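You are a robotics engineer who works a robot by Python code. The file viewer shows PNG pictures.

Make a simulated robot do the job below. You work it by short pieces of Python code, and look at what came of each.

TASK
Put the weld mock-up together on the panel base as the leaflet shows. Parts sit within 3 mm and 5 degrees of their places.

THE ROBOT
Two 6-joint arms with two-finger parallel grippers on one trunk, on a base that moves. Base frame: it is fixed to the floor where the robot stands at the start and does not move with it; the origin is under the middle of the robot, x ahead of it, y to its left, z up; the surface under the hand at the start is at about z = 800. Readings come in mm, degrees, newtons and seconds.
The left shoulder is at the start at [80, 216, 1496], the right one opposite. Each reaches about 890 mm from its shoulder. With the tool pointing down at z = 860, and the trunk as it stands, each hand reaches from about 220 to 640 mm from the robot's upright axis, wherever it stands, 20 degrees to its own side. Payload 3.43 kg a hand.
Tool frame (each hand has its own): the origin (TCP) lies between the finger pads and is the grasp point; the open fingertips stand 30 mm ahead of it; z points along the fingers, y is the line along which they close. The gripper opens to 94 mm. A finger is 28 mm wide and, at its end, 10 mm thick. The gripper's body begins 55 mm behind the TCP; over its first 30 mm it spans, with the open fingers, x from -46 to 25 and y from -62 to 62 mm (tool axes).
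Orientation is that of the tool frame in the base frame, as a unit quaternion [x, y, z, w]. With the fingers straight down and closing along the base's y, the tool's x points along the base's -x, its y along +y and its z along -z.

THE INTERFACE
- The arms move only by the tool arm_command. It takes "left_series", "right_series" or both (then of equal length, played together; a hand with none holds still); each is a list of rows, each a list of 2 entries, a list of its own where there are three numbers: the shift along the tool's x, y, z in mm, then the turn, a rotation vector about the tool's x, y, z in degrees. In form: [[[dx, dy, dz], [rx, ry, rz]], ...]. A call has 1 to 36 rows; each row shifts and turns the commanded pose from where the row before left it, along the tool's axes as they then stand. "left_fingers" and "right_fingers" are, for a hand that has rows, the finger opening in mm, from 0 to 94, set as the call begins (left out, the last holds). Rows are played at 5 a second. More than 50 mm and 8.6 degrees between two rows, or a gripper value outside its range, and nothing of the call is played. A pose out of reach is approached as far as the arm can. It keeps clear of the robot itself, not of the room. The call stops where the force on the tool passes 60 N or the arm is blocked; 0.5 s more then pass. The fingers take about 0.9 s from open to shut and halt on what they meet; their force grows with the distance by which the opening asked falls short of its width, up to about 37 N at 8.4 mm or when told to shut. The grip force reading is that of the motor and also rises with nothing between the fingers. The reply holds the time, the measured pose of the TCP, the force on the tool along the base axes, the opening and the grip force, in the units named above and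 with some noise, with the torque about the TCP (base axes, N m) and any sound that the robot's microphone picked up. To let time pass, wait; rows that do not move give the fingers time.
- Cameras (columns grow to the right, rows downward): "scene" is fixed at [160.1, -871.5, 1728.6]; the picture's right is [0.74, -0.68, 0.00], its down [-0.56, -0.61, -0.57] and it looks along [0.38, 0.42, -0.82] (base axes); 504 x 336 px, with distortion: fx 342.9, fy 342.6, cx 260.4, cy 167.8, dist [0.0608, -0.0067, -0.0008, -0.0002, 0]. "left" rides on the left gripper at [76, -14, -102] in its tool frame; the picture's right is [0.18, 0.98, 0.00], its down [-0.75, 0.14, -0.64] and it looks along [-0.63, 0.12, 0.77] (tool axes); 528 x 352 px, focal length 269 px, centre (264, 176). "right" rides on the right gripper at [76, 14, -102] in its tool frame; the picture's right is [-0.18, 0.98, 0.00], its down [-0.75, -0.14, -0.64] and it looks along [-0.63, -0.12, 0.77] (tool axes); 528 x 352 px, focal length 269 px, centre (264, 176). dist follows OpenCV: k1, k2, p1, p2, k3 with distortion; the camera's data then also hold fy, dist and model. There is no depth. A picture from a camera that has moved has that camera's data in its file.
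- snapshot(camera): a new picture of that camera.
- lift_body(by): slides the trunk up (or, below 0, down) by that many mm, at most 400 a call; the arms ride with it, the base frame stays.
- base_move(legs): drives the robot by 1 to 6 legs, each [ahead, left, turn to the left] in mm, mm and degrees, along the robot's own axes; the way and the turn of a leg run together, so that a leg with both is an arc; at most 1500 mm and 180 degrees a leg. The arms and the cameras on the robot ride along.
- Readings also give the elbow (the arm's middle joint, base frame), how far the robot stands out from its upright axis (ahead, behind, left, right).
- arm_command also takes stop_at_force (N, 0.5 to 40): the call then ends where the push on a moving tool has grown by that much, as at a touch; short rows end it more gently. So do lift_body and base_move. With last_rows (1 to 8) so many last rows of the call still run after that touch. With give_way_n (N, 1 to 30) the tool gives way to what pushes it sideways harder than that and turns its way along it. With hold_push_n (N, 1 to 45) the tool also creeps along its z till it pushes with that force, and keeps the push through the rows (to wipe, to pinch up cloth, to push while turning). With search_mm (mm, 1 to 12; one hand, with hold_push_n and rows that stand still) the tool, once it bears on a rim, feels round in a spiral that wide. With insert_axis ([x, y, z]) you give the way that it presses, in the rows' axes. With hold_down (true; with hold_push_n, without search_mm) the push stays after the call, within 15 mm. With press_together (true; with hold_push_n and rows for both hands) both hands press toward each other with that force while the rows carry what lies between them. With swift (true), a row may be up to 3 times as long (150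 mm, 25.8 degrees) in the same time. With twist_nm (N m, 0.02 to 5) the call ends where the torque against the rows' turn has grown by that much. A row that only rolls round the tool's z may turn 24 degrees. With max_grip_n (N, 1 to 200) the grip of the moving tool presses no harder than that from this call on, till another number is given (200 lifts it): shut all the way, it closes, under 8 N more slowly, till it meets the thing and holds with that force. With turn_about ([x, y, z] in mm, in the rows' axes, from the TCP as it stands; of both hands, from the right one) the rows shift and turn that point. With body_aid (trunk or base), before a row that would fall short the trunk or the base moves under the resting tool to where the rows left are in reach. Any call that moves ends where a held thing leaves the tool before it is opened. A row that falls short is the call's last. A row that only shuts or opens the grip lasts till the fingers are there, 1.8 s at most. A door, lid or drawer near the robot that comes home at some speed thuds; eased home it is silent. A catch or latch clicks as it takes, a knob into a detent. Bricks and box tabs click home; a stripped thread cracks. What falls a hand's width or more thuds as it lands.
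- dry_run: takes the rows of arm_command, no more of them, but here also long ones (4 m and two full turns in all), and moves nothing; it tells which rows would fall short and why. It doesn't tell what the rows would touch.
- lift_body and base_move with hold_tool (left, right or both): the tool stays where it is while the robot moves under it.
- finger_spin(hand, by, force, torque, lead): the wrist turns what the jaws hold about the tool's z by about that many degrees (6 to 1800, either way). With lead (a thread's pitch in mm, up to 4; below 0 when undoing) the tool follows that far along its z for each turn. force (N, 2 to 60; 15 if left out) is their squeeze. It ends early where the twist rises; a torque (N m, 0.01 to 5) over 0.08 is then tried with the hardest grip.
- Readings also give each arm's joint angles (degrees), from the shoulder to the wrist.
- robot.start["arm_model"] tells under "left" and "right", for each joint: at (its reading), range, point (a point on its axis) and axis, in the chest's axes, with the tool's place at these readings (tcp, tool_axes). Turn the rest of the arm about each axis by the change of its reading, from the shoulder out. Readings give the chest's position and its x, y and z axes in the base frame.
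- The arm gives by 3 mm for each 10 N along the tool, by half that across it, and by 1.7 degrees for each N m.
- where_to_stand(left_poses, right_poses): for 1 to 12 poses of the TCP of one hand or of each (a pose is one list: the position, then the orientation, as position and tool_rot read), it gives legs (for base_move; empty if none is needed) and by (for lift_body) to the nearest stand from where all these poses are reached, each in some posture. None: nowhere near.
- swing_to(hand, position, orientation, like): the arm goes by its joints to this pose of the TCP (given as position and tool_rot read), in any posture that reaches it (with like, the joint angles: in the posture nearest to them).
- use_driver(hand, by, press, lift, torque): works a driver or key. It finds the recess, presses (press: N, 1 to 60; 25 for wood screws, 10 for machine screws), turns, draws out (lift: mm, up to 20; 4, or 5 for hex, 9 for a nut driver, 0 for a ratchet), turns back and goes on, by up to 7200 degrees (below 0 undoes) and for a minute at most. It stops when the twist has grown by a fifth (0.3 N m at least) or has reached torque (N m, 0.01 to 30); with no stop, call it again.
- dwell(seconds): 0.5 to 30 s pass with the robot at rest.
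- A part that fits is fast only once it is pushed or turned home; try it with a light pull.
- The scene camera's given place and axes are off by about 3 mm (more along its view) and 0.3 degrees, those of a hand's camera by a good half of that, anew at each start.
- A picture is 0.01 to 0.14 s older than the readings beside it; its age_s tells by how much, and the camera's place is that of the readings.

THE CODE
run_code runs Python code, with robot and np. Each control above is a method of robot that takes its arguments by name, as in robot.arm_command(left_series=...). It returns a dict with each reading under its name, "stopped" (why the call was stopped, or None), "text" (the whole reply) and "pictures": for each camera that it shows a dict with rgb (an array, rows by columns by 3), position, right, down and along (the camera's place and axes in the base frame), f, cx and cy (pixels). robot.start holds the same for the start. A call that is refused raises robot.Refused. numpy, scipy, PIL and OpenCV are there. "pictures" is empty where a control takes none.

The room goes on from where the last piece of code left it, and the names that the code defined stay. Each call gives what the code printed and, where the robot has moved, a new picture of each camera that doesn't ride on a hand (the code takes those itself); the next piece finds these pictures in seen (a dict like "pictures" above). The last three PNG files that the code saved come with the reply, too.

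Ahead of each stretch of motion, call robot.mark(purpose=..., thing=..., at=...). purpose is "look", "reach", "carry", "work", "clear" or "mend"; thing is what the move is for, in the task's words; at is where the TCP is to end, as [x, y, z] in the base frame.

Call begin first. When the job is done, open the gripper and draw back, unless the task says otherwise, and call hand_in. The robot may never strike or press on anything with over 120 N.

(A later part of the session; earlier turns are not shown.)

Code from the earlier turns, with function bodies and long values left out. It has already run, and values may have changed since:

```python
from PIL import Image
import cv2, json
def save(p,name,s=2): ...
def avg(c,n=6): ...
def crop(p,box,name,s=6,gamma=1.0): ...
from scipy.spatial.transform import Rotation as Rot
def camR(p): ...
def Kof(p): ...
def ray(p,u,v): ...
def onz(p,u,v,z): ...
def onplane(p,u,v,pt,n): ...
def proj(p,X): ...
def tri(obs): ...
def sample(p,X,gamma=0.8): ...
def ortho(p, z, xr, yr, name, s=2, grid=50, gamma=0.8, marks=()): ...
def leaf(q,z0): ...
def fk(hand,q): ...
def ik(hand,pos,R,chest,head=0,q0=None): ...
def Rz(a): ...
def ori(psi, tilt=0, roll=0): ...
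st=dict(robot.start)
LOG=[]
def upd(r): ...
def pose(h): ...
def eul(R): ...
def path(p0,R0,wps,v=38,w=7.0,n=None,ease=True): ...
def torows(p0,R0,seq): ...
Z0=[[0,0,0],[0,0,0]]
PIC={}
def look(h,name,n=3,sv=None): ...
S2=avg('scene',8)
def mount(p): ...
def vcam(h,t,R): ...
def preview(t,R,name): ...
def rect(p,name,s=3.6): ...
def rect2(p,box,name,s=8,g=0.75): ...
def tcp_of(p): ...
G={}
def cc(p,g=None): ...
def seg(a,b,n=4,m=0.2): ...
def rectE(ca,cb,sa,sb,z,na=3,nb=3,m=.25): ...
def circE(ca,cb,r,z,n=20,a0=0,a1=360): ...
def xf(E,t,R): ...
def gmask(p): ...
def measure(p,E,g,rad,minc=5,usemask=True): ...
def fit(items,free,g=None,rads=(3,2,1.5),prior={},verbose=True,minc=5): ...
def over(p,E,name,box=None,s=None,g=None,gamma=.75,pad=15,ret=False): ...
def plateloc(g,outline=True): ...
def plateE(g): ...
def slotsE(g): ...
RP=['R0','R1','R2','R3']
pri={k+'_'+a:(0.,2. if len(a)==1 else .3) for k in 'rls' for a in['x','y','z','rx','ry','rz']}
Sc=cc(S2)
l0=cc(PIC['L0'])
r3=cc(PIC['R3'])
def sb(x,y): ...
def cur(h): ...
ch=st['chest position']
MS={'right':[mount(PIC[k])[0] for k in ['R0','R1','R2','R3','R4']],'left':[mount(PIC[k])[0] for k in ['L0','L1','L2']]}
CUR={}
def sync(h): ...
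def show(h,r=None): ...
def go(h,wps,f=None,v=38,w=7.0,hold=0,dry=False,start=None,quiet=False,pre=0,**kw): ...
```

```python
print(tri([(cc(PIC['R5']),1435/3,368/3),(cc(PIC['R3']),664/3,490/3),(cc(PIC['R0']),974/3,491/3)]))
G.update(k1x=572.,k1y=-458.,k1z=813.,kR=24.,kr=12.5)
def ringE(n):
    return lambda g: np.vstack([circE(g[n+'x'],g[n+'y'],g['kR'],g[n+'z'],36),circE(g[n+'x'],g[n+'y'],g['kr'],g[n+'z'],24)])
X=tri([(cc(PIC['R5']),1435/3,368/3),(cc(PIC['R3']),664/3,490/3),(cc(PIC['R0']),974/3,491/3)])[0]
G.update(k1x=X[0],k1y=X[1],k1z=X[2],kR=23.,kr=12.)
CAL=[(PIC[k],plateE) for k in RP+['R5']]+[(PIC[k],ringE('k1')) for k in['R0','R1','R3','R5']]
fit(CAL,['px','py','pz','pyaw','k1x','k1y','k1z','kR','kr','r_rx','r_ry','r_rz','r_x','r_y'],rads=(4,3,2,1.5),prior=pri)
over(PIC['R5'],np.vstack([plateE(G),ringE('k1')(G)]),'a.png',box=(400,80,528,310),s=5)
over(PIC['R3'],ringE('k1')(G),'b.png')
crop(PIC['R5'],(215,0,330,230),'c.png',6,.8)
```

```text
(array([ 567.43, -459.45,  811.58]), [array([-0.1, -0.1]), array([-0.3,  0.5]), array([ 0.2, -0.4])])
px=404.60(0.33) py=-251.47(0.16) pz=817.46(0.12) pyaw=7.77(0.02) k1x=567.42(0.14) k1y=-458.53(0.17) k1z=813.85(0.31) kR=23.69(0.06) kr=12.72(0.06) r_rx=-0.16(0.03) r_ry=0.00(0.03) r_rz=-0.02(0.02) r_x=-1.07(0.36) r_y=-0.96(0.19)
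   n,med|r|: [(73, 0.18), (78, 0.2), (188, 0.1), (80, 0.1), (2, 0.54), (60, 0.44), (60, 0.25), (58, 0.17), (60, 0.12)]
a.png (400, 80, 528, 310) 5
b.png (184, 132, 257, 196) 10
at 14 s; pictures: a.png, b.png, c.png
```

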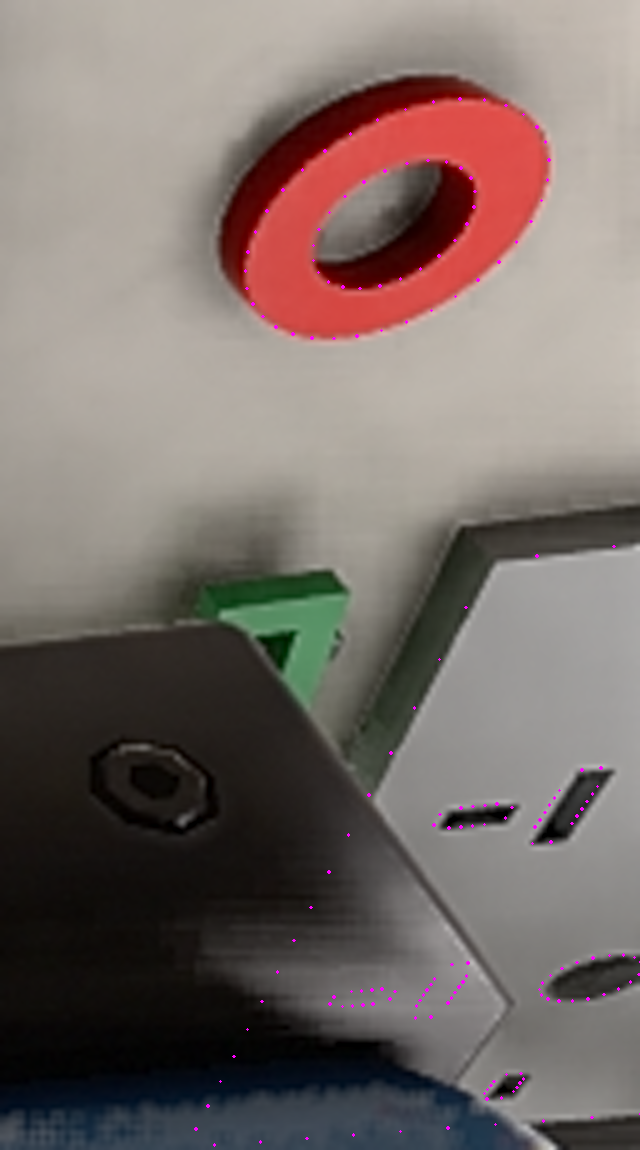

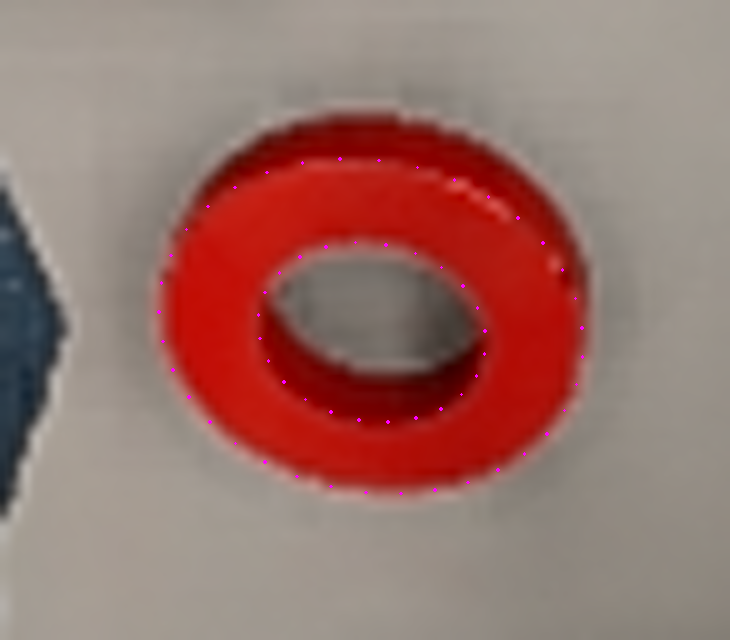

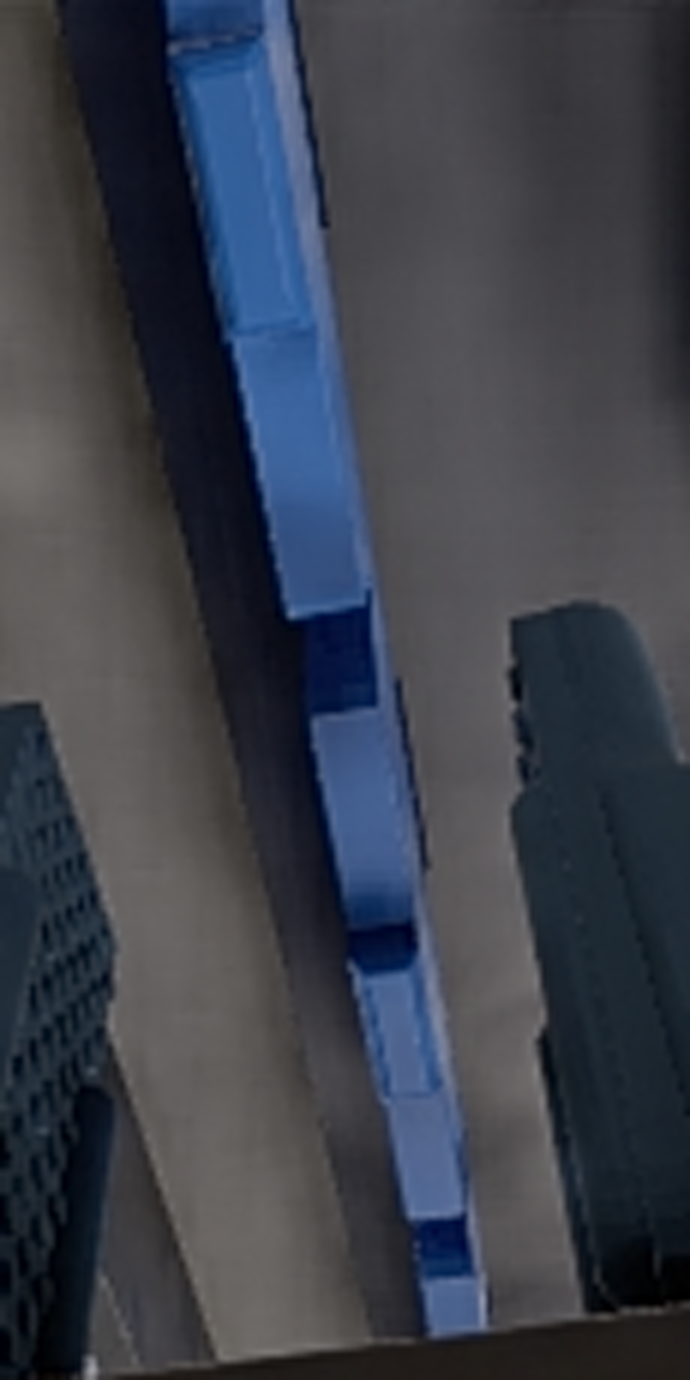

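```python
def gmask(p):
    if 'gm' in p: return p['gm']
    m=np.zeros((352,528),np.uint8)
    if 'hand' not in p: return np.zeros(p['rgb'].shape[:2],np.uint8)
    t,R=tcp_of(p); c=cc(p); o=p.get('open',94)/2
    for s in(1,-1):
        for z0,z1,t0,t1 in((31,0,11,14),(6,-55,20,24),(-38,-55,27,30)):
            V=np.array([[x,s*y,z] for x in(-15,15) for z,th in((z0,t0),(z1,t1)) for y in(o-.5,o+th)])
            uv=proj(c,V@R.T+t); cv2.fillConvexPoly(m,cv2.convexHull(uv.astype(np.int32)),1)
    e=np.array([(20,352),(35,320),(79,247),(448,202),(503,280),(497,300),(528,330),(528,352)])
    if p['hand']=='left': e=np.array([(0,352),(0,320),(37,268),(86,191),(452,236),(498,312),(500,330),(510,352)])
    cv2.fillPoly(m,[e.astype(np.int32)],1)
    p['gm']=cv2.dilate(m,np.ones((3,3),np.uint8)); return p['gm']
base=['px','py','pz','pyaw','k1x','k1y','k1z','kR','kr','r_rx','r_ry','r_rz','r_x','r_y']
G.update(hb=45.,wa=40.,PL=280.,PW=180.)
CAL=[(PIC[k],slotsE) for k in RP+['R5']]+[(PIC[k],ringE('k1')) for k in['R0','R1','R3','R5']]
fit(CAL,base+['ga','eb'],rads=(2.5,2,1.5),prior=pri)
g=fit(CAL,base+['r_f','r_cx','r_cy'],g=dict(G),rads=(2,1.5),prior=pri)
over(PIC['R5'],np.vstack([plateE(G),ringE('k1')(G)]),'a.png',box=(400,80,528,310),s=5)
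Image.fromarray((PIC['R5']['rgb']*.7+70*gmask(PIC['R5'])[...,None]).astype(np.uint8)).resize((1056,704)).save('b.png')
```

```text
px=403.67(0.15) py=-251.94(0.10) pz=817.63(0.12) pyaw=7.77(0.03) k1x=567.18(0.09) k1y=-458.96(0.10) k1z=813.08(0.12) kR=23.79(0.05) kr=12.77(0.06) r_rx=-0.16(0.03) r_ry=0.00(0.03) r_rz=-0.02(0.02) r_x=-0.16(0.23) r_y=-1.26(0.21) ga=61.64(0.07) eb=111.88(0.11)
   n,med|r|: [(62, 0.11), (68, 0.2), (152, 0.1), (64, 0.1), (49, 0.12), (59, 0.38), (59, 0.32), (59, 0.2), (60, 0.11)]
px=404.38(0.21) py=-251.60(0.13) pz=819.12(0.51) pyaw=7.74(0.03) k1x=567.64(0.13) k1y=-458.57(0.14) k1z=815.09(0.58) kR=23.70(0.05) kr=12.72(0.06) r_rx=-0.18(0.04) r_ry=0.37(0.09) r_rz=0.01(0.03) r_x=-1.55(0.45) r_y=-1.08(0.32) r_f=-1.13(0.52) r_cx=-0.22(0.34) r_cy=-2.19(0.49)
   n,med|r|: [(63, 0.1), (68, 0.12), (152, 0.1), (63, 0.1), (49, 0.19), (60, 0.39), (59, 0.23), (58, 0.2), (60, 0.11)]
a.png (400, 80, 528, 310) 5
at 14 s; pictures: a.png, b.png
```

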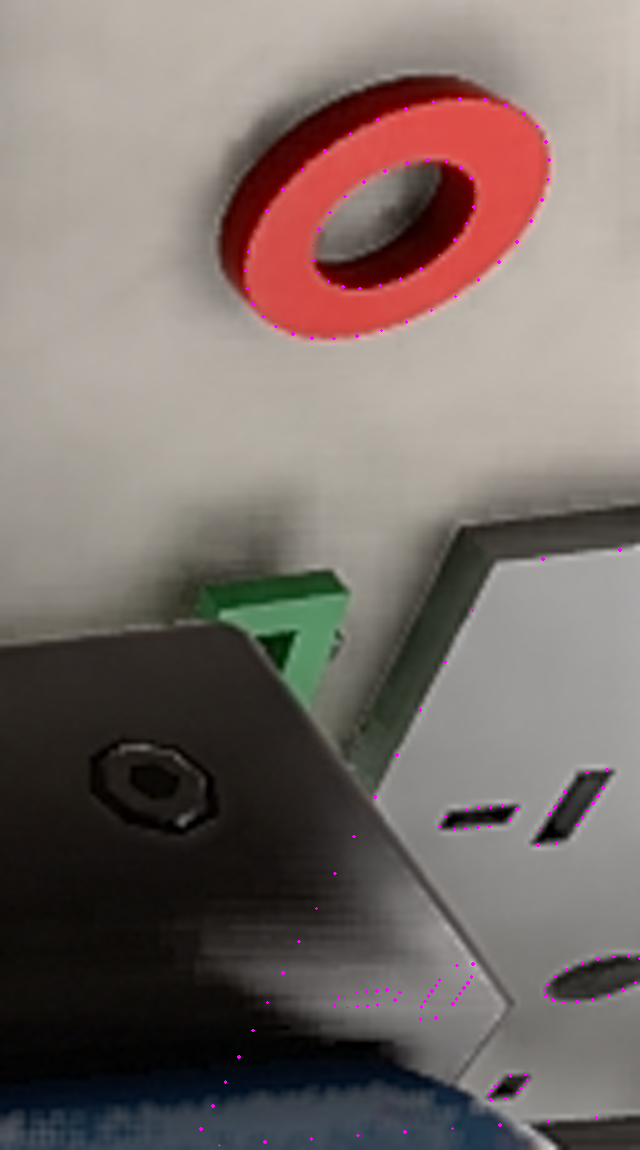

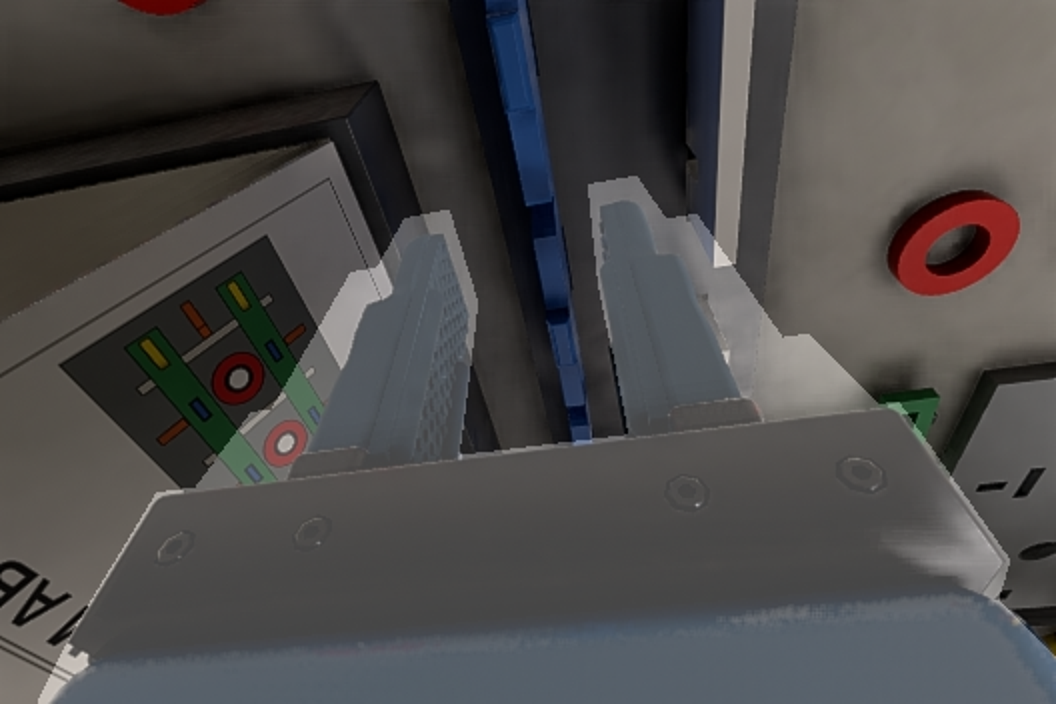

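```python
def tcam(p,g=None):
    t,R=tcp_of(p); c=cc(p,g); q=dict(c); q['position']=R.T@(c['position']-t)
    for k in('right','down','along'): q[k]=R.T@c[k]
    return q
tc=tcam(PIC['R5']); print(tc['position'])
def sh(c,d): q=dict(c); q['position']=c['position']+np.array(d,float); return q
print(tri([(sh(tc,(0,-47,0)),1063/3,281/3),(sh(tc,(0,-19.8,0)),901/3,310/3),(sh(tc,(0,47,0)),518/3,377/3),(sh(tc,(0,19.8,0)),664/3,352/3)]))
print(tri([(sh(tc,(0,47,0)),571/3,494/3),(sh(tc,(0,19.8,0)),704/3,475/3),(sh(tc,(0,-47,0)),1060/3,420/3)]))
# web model, local: x along length, y thickness, z up, origin at the bottom edge middle
G.update(wH=48.,wL=250.,wT=8.,nW=8.8,nD=24.,tH=6.,tL=22.,nb=90.)
def webtop(g):
    H,T=g['wH'],g['wT']/2; E=[]
    for s in(1,-1):
        for x0,x1 in((6,32),(58,84),(96,123)):
            for y in(T,-T): E.append(seg((s*x0,y,H),(s*x1,y,H),5,.05))
    for c in(-g['nb'],0,g['nb']):
        for s in(1,-1): E.append(seg((c+s*g['nW']/2,-T,H),(c+s*g['nW']/2,T,H),3,.3))
    return np.vstack(E)
def webside(g,sy,bottom=True):
    H,T=g['wH'],sy*g['wT']/2; L=g['wL']/2; E=[]
    if bottom:
        for a,b in((-L,-62),(-28,28),(62,L)): E.append(seg((a,T,0),(b,T,0),6,.08))
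    for s in(1,-1): E.append(seg((s*L,T,0),(s*L,T,H),4,.2))
    return np.vstack(E)
def websil(g,sy):
    H,T=g['wH'],-sy*g['wT']/2; E=[]
    for s in(1,-1):
        for x0,x1 in((10,28),(62,80),(100,120)): E.append(seg((s*x0,T,H),(s*x1,T,H),3,.05))
    return np.vstack(E)
def PO(n):
    return lambda g:((g[n+'x'],g[n+'y'],g[n+'z']),Rot.from_euler('ZYX',[g[n+'a'],g.get(n+'p',0),g.get(n+'r',0)],degrees=True).as_matrix())
def at(n,fn): return lambda g: xf(fn(g),*PO(n)(g))
G.update(w1x=753.,w1y=-509.,w1z=821.,w1a=97.8,w2x=713.,w2y=-233.,w2z=821.,w2a=97.8)
r5=cc(PIC['R5'])
for z in(865,869,873): print(z,[onz(r5,215+u/6,v/6,z) for u,v in((326,605),(346,712),(437,1220),(447,1276))])
over(PIC['R5'],np.vstack([at('w1',webtop)(G),at('w1',lambda g:webside(g,1))(G)]),'a.png',box=(215,0,330,230),s=5)
over(S2,np.vstack([at(n,lambda g:np.vstack([webside(g,1),websil(g,1)]))(G) for n in('w1','w2')]),'b.png')
```

```text
[  74.92   13.03 -103.65]
(array([14.5 ,  0.07, 21.87]), [array([0.7, 0.2]), array([-1.2,  0.2]), array([-0.4, -0. ]), array([ 0.9, -0.4])])
(array([-12.15,  -0.09,  21.99]), [array([-0.2,  0.4]), array([ 0.3, -0.2]), array([-0.1, -0.2])])
865 [array([ 751.01, -513.46,  865.  ]), array([ 749.22, -501.  ,  865.  ]), array([ 738.34, -421.15,  865.  ]), array([ 736.75, -409.43,  865.  ])]
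869 [array([ 751.  , -515.28,  869.  ]), array([ 749.26, -503.13,  869.  ]), array([ 738.65, -425.28,  869.  ]), array([ 737.1 , -413.86,  869.  ])]
873 [array([ 750.99, -517.1 ,  873.  ]), array([ 749.29, -505.26,  873.  ]), array([ 738.96, -429.41,  873.  ]), array([ 737.45, -418.28,  873.  ])]
a.png (215, 0, 330, 230) 5
b.png (210, 78, 367, 193) 8
at 14 s; pictures: a.png, b.png
```

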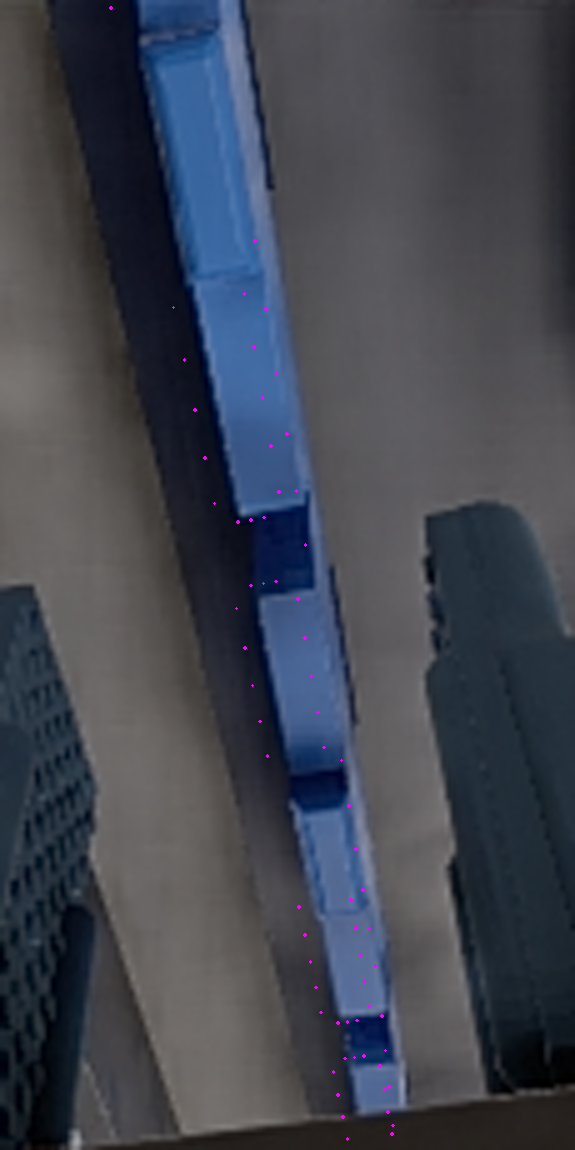

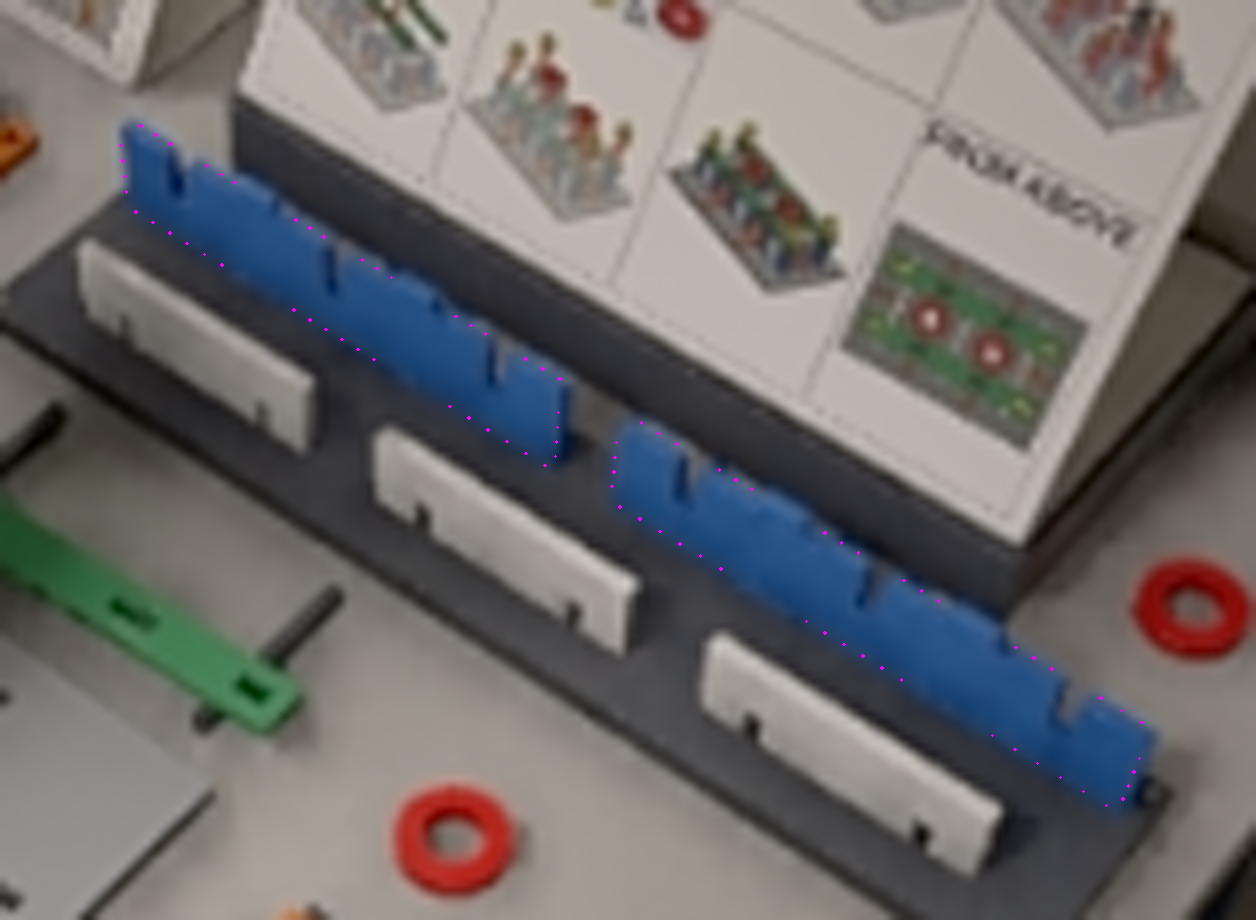

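```python
G.update(w1x=750.1,w1y=-509.4,w1z=821.,wH=49.,nW=12.2)
def webtop(g):
    H,T=g['wH'],g['wT']/2; E=[]
    for s in(1,-1):
        for x0,x1 in((8,28),(64,82),(98,123)):
            for y in(T,-T): E.append(seg((s*x0,y,H),(s*x1,y,H),5,.05))
    for c in(-g['nb'],0,g['nb']):
        for s in(1,-1): E.append(seg((c+s*g['nW']/2,-T,H),(c+s*g['nW']/2,T,H),3,.3))
    return np.vstack(E)
it=[(PIC['R5'],at('w1',webtop)),(PIC['R5'],at('w1',lambda g:webside(g,1)[:18]))]
fit(it,['w1x','w1y','w1a','wH','wT','nW'],rads=(2,1.5))
over(PIC['R5'],np.vstack([i[1](G) for i in it]),'a.png',box=(215,0,330,230),s=5)
g=dict(G); fit([(S2,at(n,lambda g:np.vstack([webside(g,1),websil(g,1)]))) for n in('w1','w2')],['w2x','w2y','wL','s_x','s_y','w1z','w2z','wH'],g=g,rads=(1.5,1))
```

```text
w1x=750.23(0.05) w1y=-508.93(0.32) w1a=97.91(0.06) wH=48.24(0.56) wT=7.94(0.10) nW=11.54(0.20)
   n,med|r|: [(40, 0.13), (10, 0.15)]
a.png (215, 0, 330, 230) 5
w2x=712.10(8.20) w2y=-229.98(55.17) wL=252.29(49.84) s_x=-3.70(116.53) s_y=-0.93(71.70) w1z=819.73(181.02) w2z=819.21(181.12) wH=52.09(12.42)
   n,med|r|: [(44, 0.13), (44, 0.09)]
at 14 s; pictures: a.png
```

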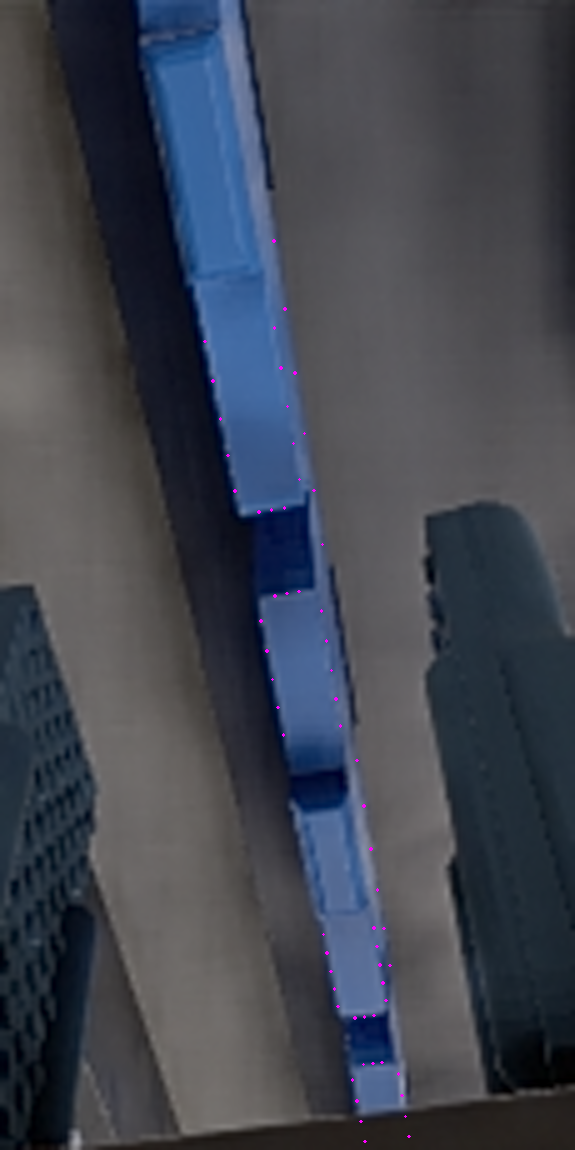

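```python
h='right'
r=go(h,[((750.2,-509,890),ori(97.85)),((750.2,-509,858),None,20)],f=26,v=25,hold=1)
p=look(h,'R6',3)
g=fit([(PIC['R6'],at('w1',webtop)),(PIC['R5'],at('w1',webtop))],['w1x','w1y','w1a','wH','nW'],g=dict(G),rads=(2.5,1.5))
over(PIC['R6'],at('w1',webtop)(G),'a.png',box=(150,0,400,240),s=4)
```

```text
right t=15.7 [ 748.48 -509.61  858.16] ypr [97.87  0.11 -0.25] F [-0.1, 0.2, -0.5] T [0.01, -0.03, 0.04] open 25.9 gf 0.1 stop: None
w1x=749.94(0.06) w1y=-508.28(0.29) w1a=97.73(0.05) wH=46.86(0.45) nW=11.56(0.18)
   n,med|r|: [(22, 0.75), (38, 0.25)]
a.png (150, 0, 400, 240) 4
at 16 s; pictures: scene, a.png
```

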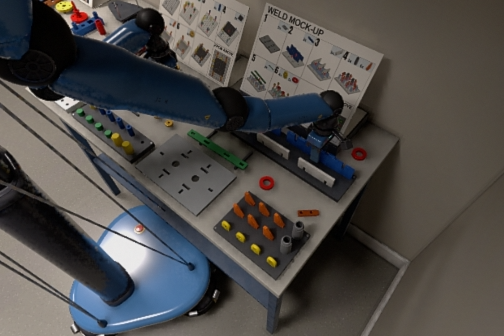

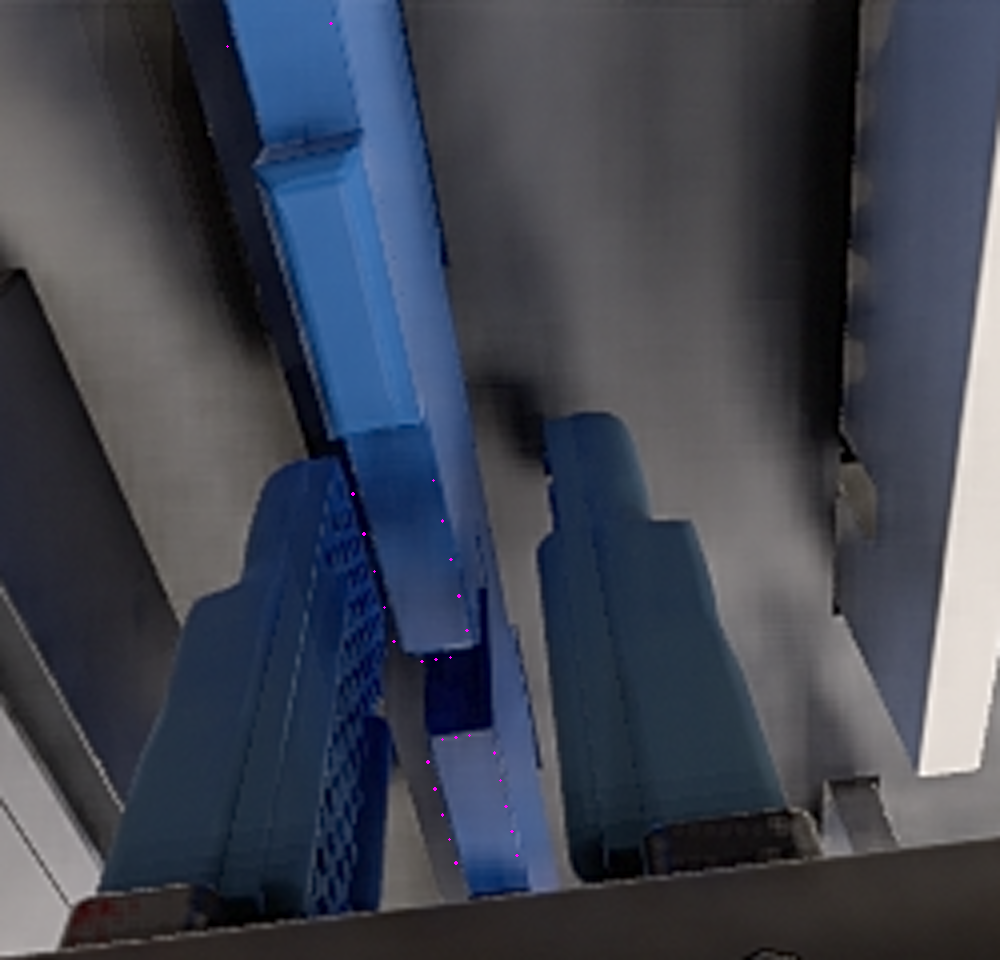

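```python
def gmask(p):
    if 'gm2' in p: return p['gm2']
    m=np.zeros((352,528),np.uint8)
    if 'hand' not in p: return np.zeros(p['rgb'].shape[:2],np.uint8)
    t,R=tcp_of(p); c=cc(p); o=p.get('open',94)/2
    for s in(1,-1):
        for z0,z1,t0,t1 in((27,0,10,13),(3,-55,18,17),(-42,-55,19,19)):
            V=np.array([[x,s*y,z] for x in(-15,13.3) for z,th in((z0,t0),(z1,t1)) for y in(o+.3,o+th)])
            uv=proj(c,V@R.T+t); cv2.fillConvexPoly(m,cv2.convexHull(np.round(uv-.5).astype(np.int32)),1)
    e=np.array([(20,352),(35,320),(79,247),(448,202),(503,280),(497,300),(528,330),(528,352)])
    if p['hand']=='left': e=np.array([(0,352),(0,320),(37,268),(86,191),(452,236),(498,312),(500,330),(510,352)])
    cv2.fillPoly(m,[e.astype(np.int32)],1)
    p['gm2']=cv2.dilate(m,np.ones((3,3),np.uint8)); return p['gm2']
LS=[robot.snapshot(camera='left')['pictures']['left']['position']]
g=fit([(PIC['R6'],at('w1',webtop),False),(PIC['R5'],at('w1',webtop))],['w1x','w1y','w1a','wH','nW','nb','wT'],g=dict(G),rads=(2.5,1.5))
over(PIC['R6'],at('w1',webtop)(g),'a.png',box=(150,0,400,240),s=4)
print(LS,PIC['R6']['tcp'][0],tcp_of(PIC['R6'])[0],PIC['R5']['tcp'][0],tcp_of(PIC['R5'])[0])
print(np.array(MS['right']))
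```

```text
w1x=749.97(0.04) w1y=-505.97(0.50) w1a=97.84(0.05) wH=43.44(0.64) nW=12.79(0.20) nb=92.23(0.29) wT=8.17(0.09)
   n,med|r|: [(27, 0.22), (40, 0.23)]
a.png (150, 0, 400, 240) 4
[array([ 455.5,  -35.4, 1059.5])] [ 747.4 -508.3  858. ] [ 748.48 -509.61  858.16] [ 753.1 -509.4  921.9] [ 753.72 -509.62  920.78]
[[  75.     13.6  -104.9 ]
 [  75.9    14.6  -103.3 ]
 [  75.49   15.09 -103.84]
 [  74.82   13.42 -104.03]
 [  74.2    14.72 -102.17]
 [  75.47   13.99 -102.43]
 [  76.59   13.5  -103.75]]
at 16 s; pictures: a.png
```

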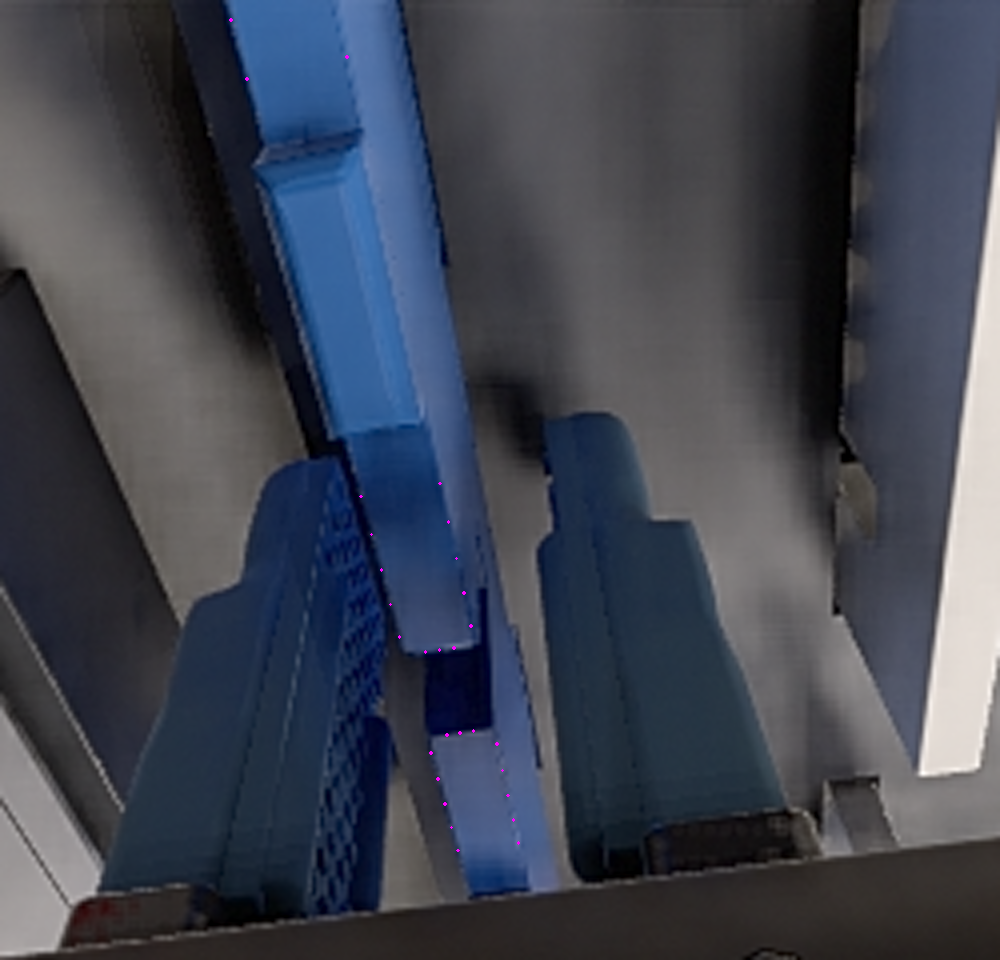

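```python
r=go(h,[((749.9,-509.2,858),ori(97.85))],f=0,hold=5)
LS.append(robot.snapshot(camera='left')['pictures']['left']['position']); print(LS, st['left_position'])
print(r['text'])
p=look(h,'R7',3)
over(PIC['R7'],at('w1',webtop)(G),'a.png',box=(150,0,400,240),s=4)
```

```text
right t=16.9 [ 750.57 -508.42  858.32] ypr [97.89 -0.23  0.13] F [0.1, 0.4, 0.2] T [-0.04, -0.04, 0.0] open 11.6 gf 37.1 stop: None
[array([ 455.5,  -35.4, 1059.5]), array([ 455.6,  -35.4, 1059.6])] [532.7, -21.5, 957.6]
time: 16.9
left_position: [532.7, -21.5, 957.6]
left_tool_rot: [0.001, 1.0, 0.0, -0.001]
left_wrist_force: [0.2, 0.5, -0.1]
left_mean force: [0.17, -0.09, 0.3]
left_torque: [0.0, -0.03, 0.03]
left_opening: 94.2
left_gripper_force: 0.1
left_joint angles: [-14.7, -1.0, 0.0, 114.1, 0.0, -113.1, 14.7]
left_elbow: [234.5, 57.7, 1072.3]
right_position: [749.8, -507.5, 857.8]
right_tool_rot: [0.754, -0.657, 0.001, 0.003]
right_wrist_force: [0.1, 0.4, 0.2]
right_mean force: [-0.13, -0.17, -0.02]
right_torque: [-0.04, -0.04, 0.0]
right_opening: 11.6
right_gripper_force: 37.1
right_joint angles: [14.4, 42.0, 0.0, 31.1, -0.3, -73.2, -112.3]
right_elbow: [464.5, -431.2, 1190.2]
right joints allow a turn about the tool's z of: [280.0, -60.0]
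trunk travel left (down, up): [-767.0, 73.0]
robot x, y, heading: [121.8, -149.9, -0.4]
stands out: [677.0, 412.0, 372.0, 461.0]
chest position: [125.0, -149.4, 1435.6]
chest axes: [[1.0, -0.0016, -0.0003], [0.0016, 1.0, 0.0001], [0.0003, -0.0001, 1.0]]
a.png (150, 0, 400, 240) 4
at 17 s; pictures: scene, a.png
```

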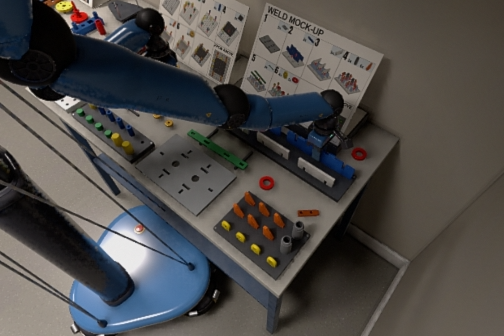

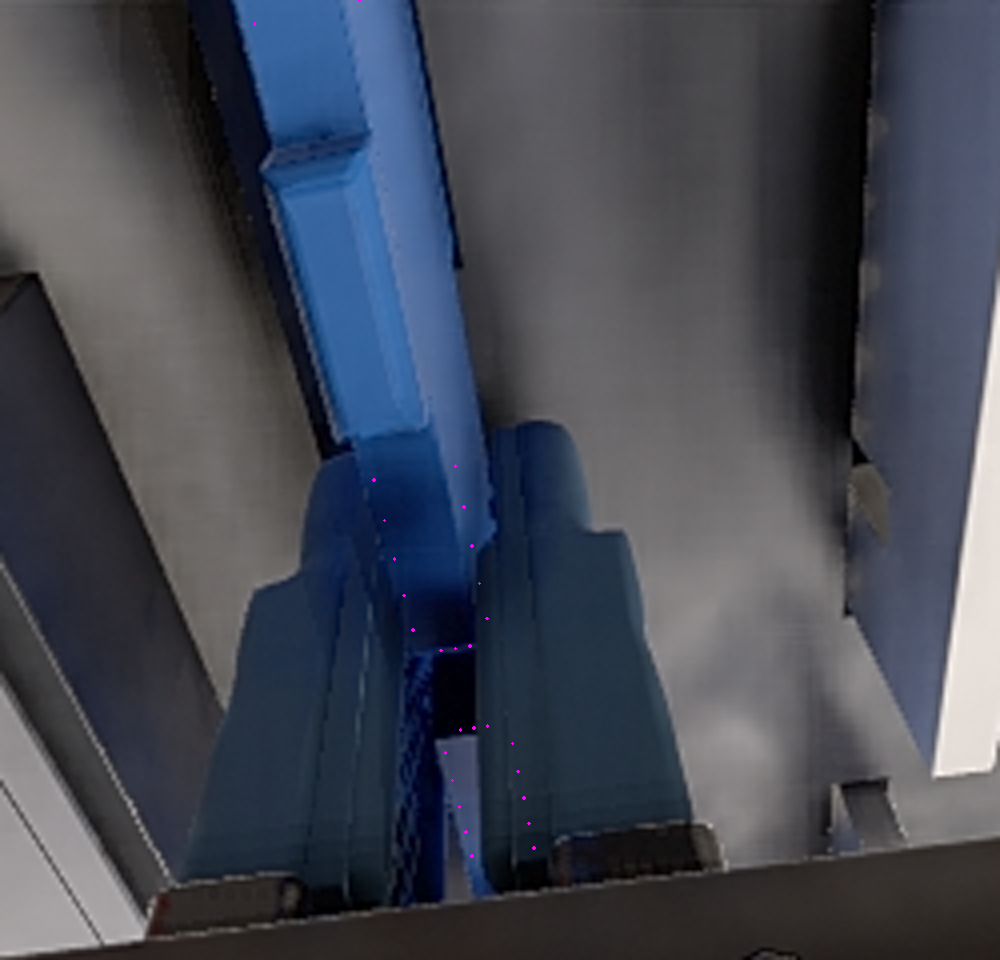

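```python
def PW(a,b,z=0): return np.array([G['px'],G['py'],G['pz']])+Rz(G['pyaw'])@np.array([a,b,z],float)
t0,R0_=cur(h); tgt=PW(40,0)
robot.mark(purpose='carry',thing='first blue web',at=[float(tgt[0]),float(tgt[1]),856])
r=go(h,[(t0+[0,0,20],None,12),(t0+[-2,0,62],None,25),(t0+[-40,30,72],None),((tgt[0]+25,tgt[1]-20,915),ori(97.77)),((tgt[0],tgt[1],890),None,25),((tgt[0],tgt[1],878),None,15)],hold=2)
p=look(h,'R8',4,'a.png'); S4=avg('scene',6); crop(S4,(160,110,270,215),'b.png',10,.7)
```

```text
right t=21.0 [ 443.34 -247.21  879.24] ypr [97.78 -0.04  0.26] F [-0.7, -1.0, -1.9] T [0.0, -0.02, 0.0] open 11.6 gf 36.9 stop: None
at 21 s; pictures: scene, a.png, b.png
```

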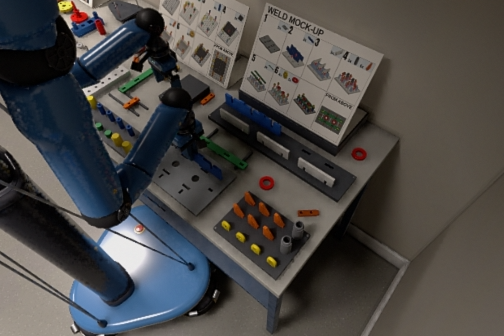

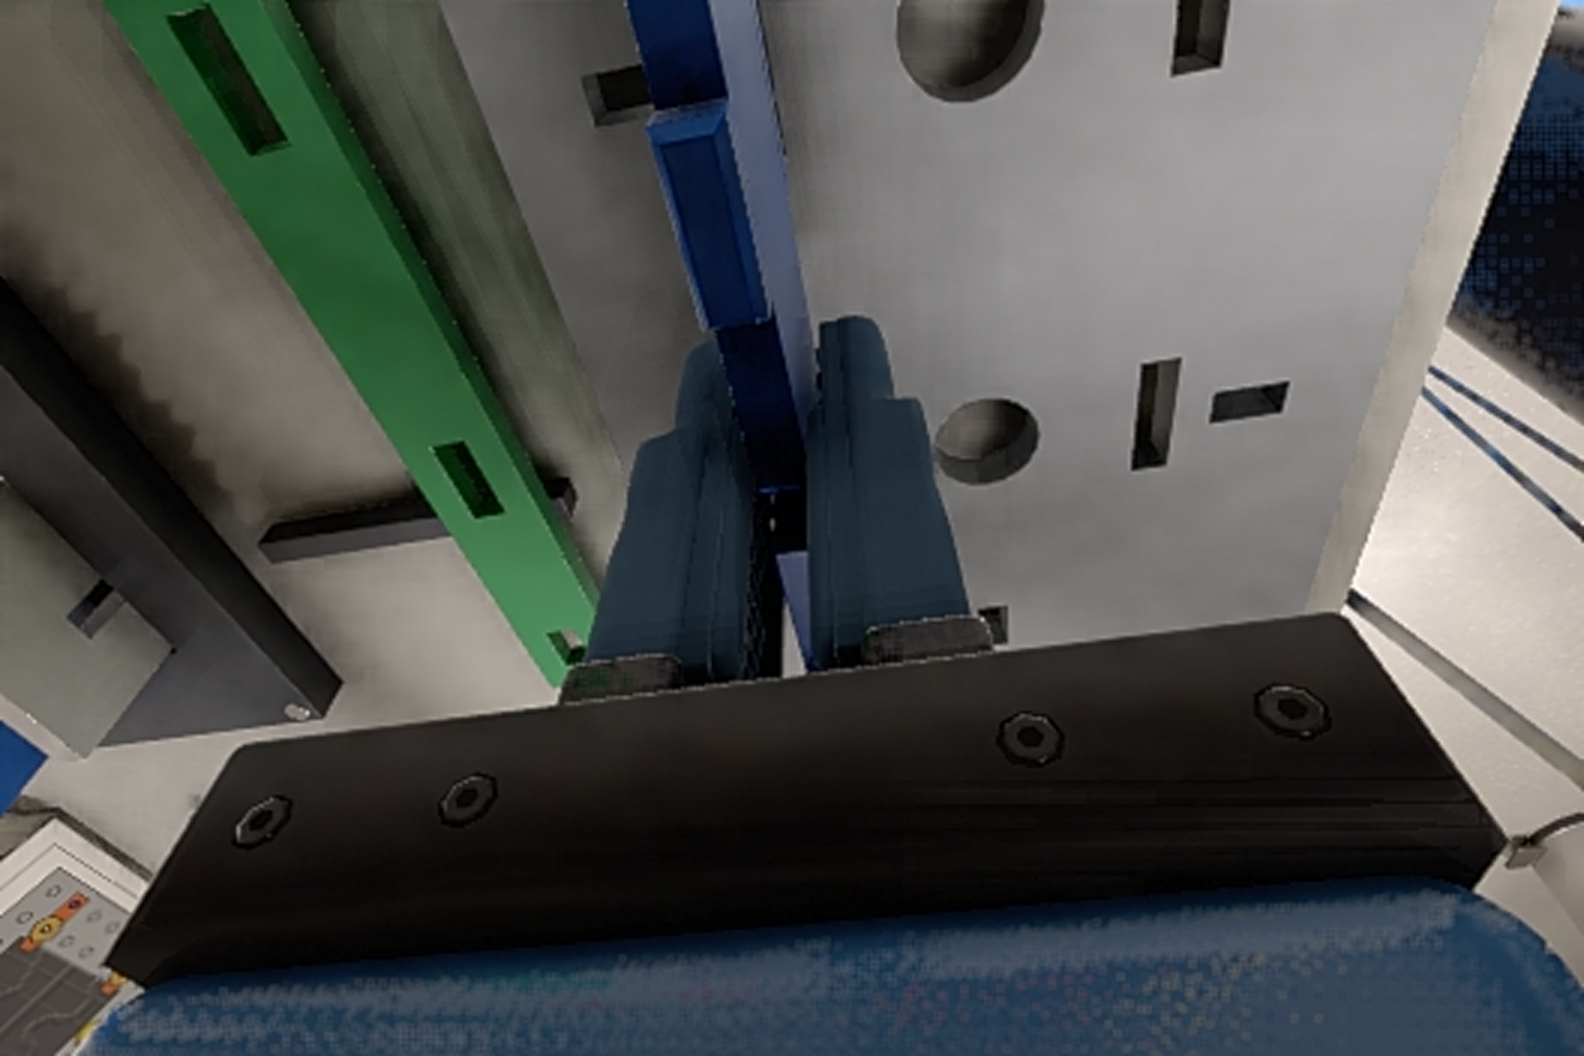

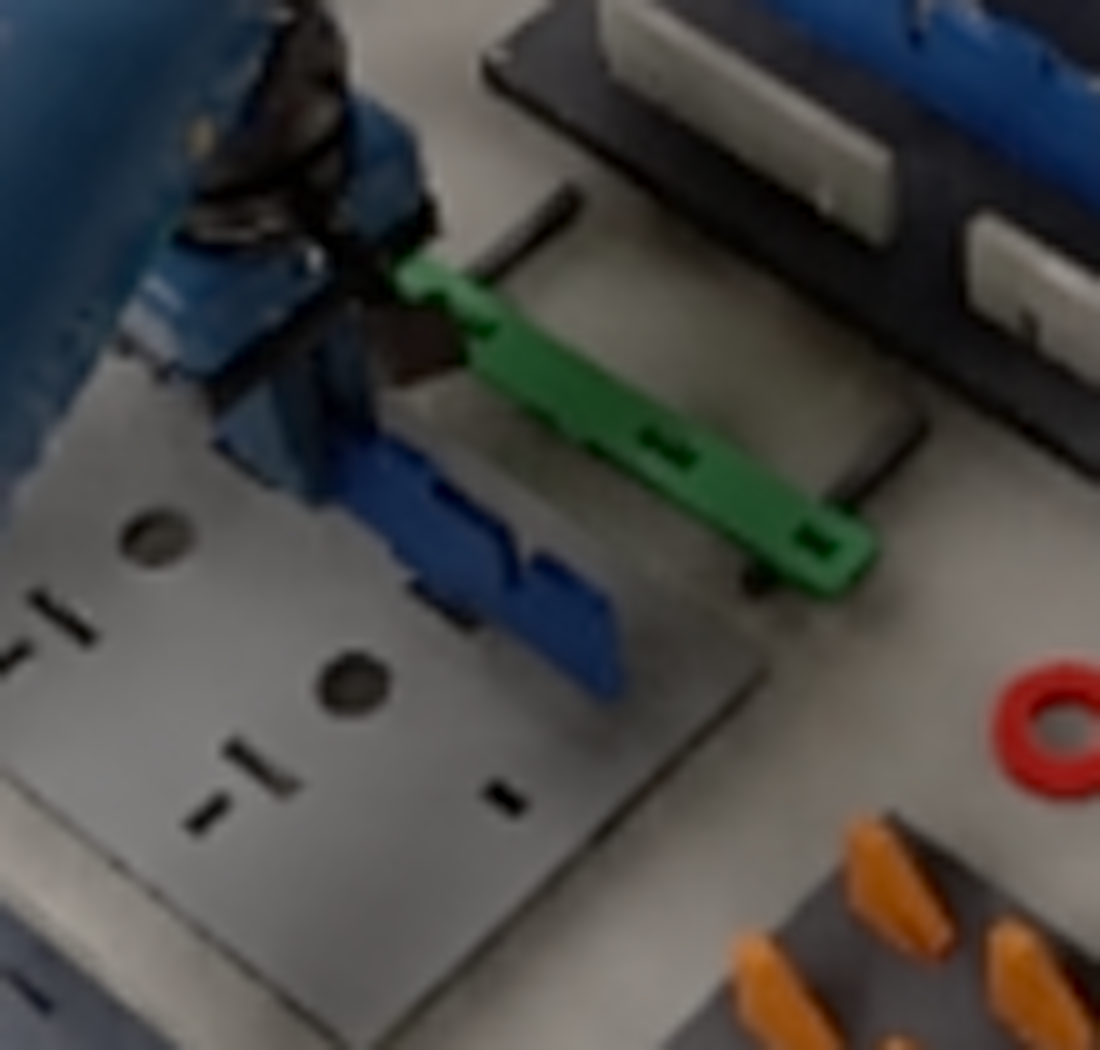

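```python
def visible(p,E,boxes,eps=.6):
    o=cc(p)['position']; vis=np.ones(len(E),bool)
    for (t,R,lo,hi) in boxes:
        a=R.T@(o-np.array(t)); d=(E[:,:3]-o)@R; d=np.where(np.abs(d)<1e-9,1e-9,d)
        t1=(np.array(lo)-a)/d;t2=(np.array(hi)-a)/d; tn=np.minimum(t1,t2).max(1); tf=np.maximum(t1,t2).min(1)
        vis&=~((tn<tf)&(tn<1-eps/np.linalg.norm(d,axis=1))&(tf>0))
    return vis
def item(p,fn,boxes=(),mask=True):
    v=visible(p,fn(G),boxes); return (p,lambda g:fn(g)[v],mask)
t,R=tcp_of(PIC['R8'])
it8=item(PIC['R8'],slotsE,[(t,R,(-126,-6,-20),(126,6,52))])
CAL=[(PIC[k],slotsE) for k in RP+['R5']]+[(PIC[k],ringE('k1')) for k in['R3','R5']]+[it8]
fit(CAL,base+['ga','eb'],rads=(2.5,2,1.5),prior=pri)
fit([it8],['px','py','pz','pyaw'],g=dict(G),rads=(2,1.5))
crop(PIC['R8'],(200,0,300,200),'a.png',6,.55)
crop(PIC['R5'],(255,90,305,225),'b.png',9,.7)
over(PIC['R8'],it8[1](G),'c.png',box=(170,0,470,230),s=5)
```

```text
px=403.34(0.10) py=-252.07(0.07) pz=817.76(0.10) pyaw=7.79(0.02) k1x=567.04(0.10) k1y=-459.16(0.09) k1z=812.91(0.11) kR=23.83(0.05) kr=12.79(0.07) r_rx=-0.15(0.03) r_ry=-0.05(0.03) r_rz=-0.03(0.02) r_x=0.40(0.20) r_y=-1.34(0.15) ga=61.66(0.06) eb=111.90(0.11)
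   n,med|r|: [(62, 0.13), (68, 0.18), (152, 0.1), (63, 0.1), (49, 0.11), (59, 0.16), (60, 0.12), (30, 0.25)]
px=403.34(300.00) py=-252.08(300.00) pz=817.76(300.00) pyaw=7.79(300.00)
   n,med|r|: [(0, None)]
c.png (170, 0, 470, 230) 5
at 21 s; pictures: a.png, b.png, c.png
```

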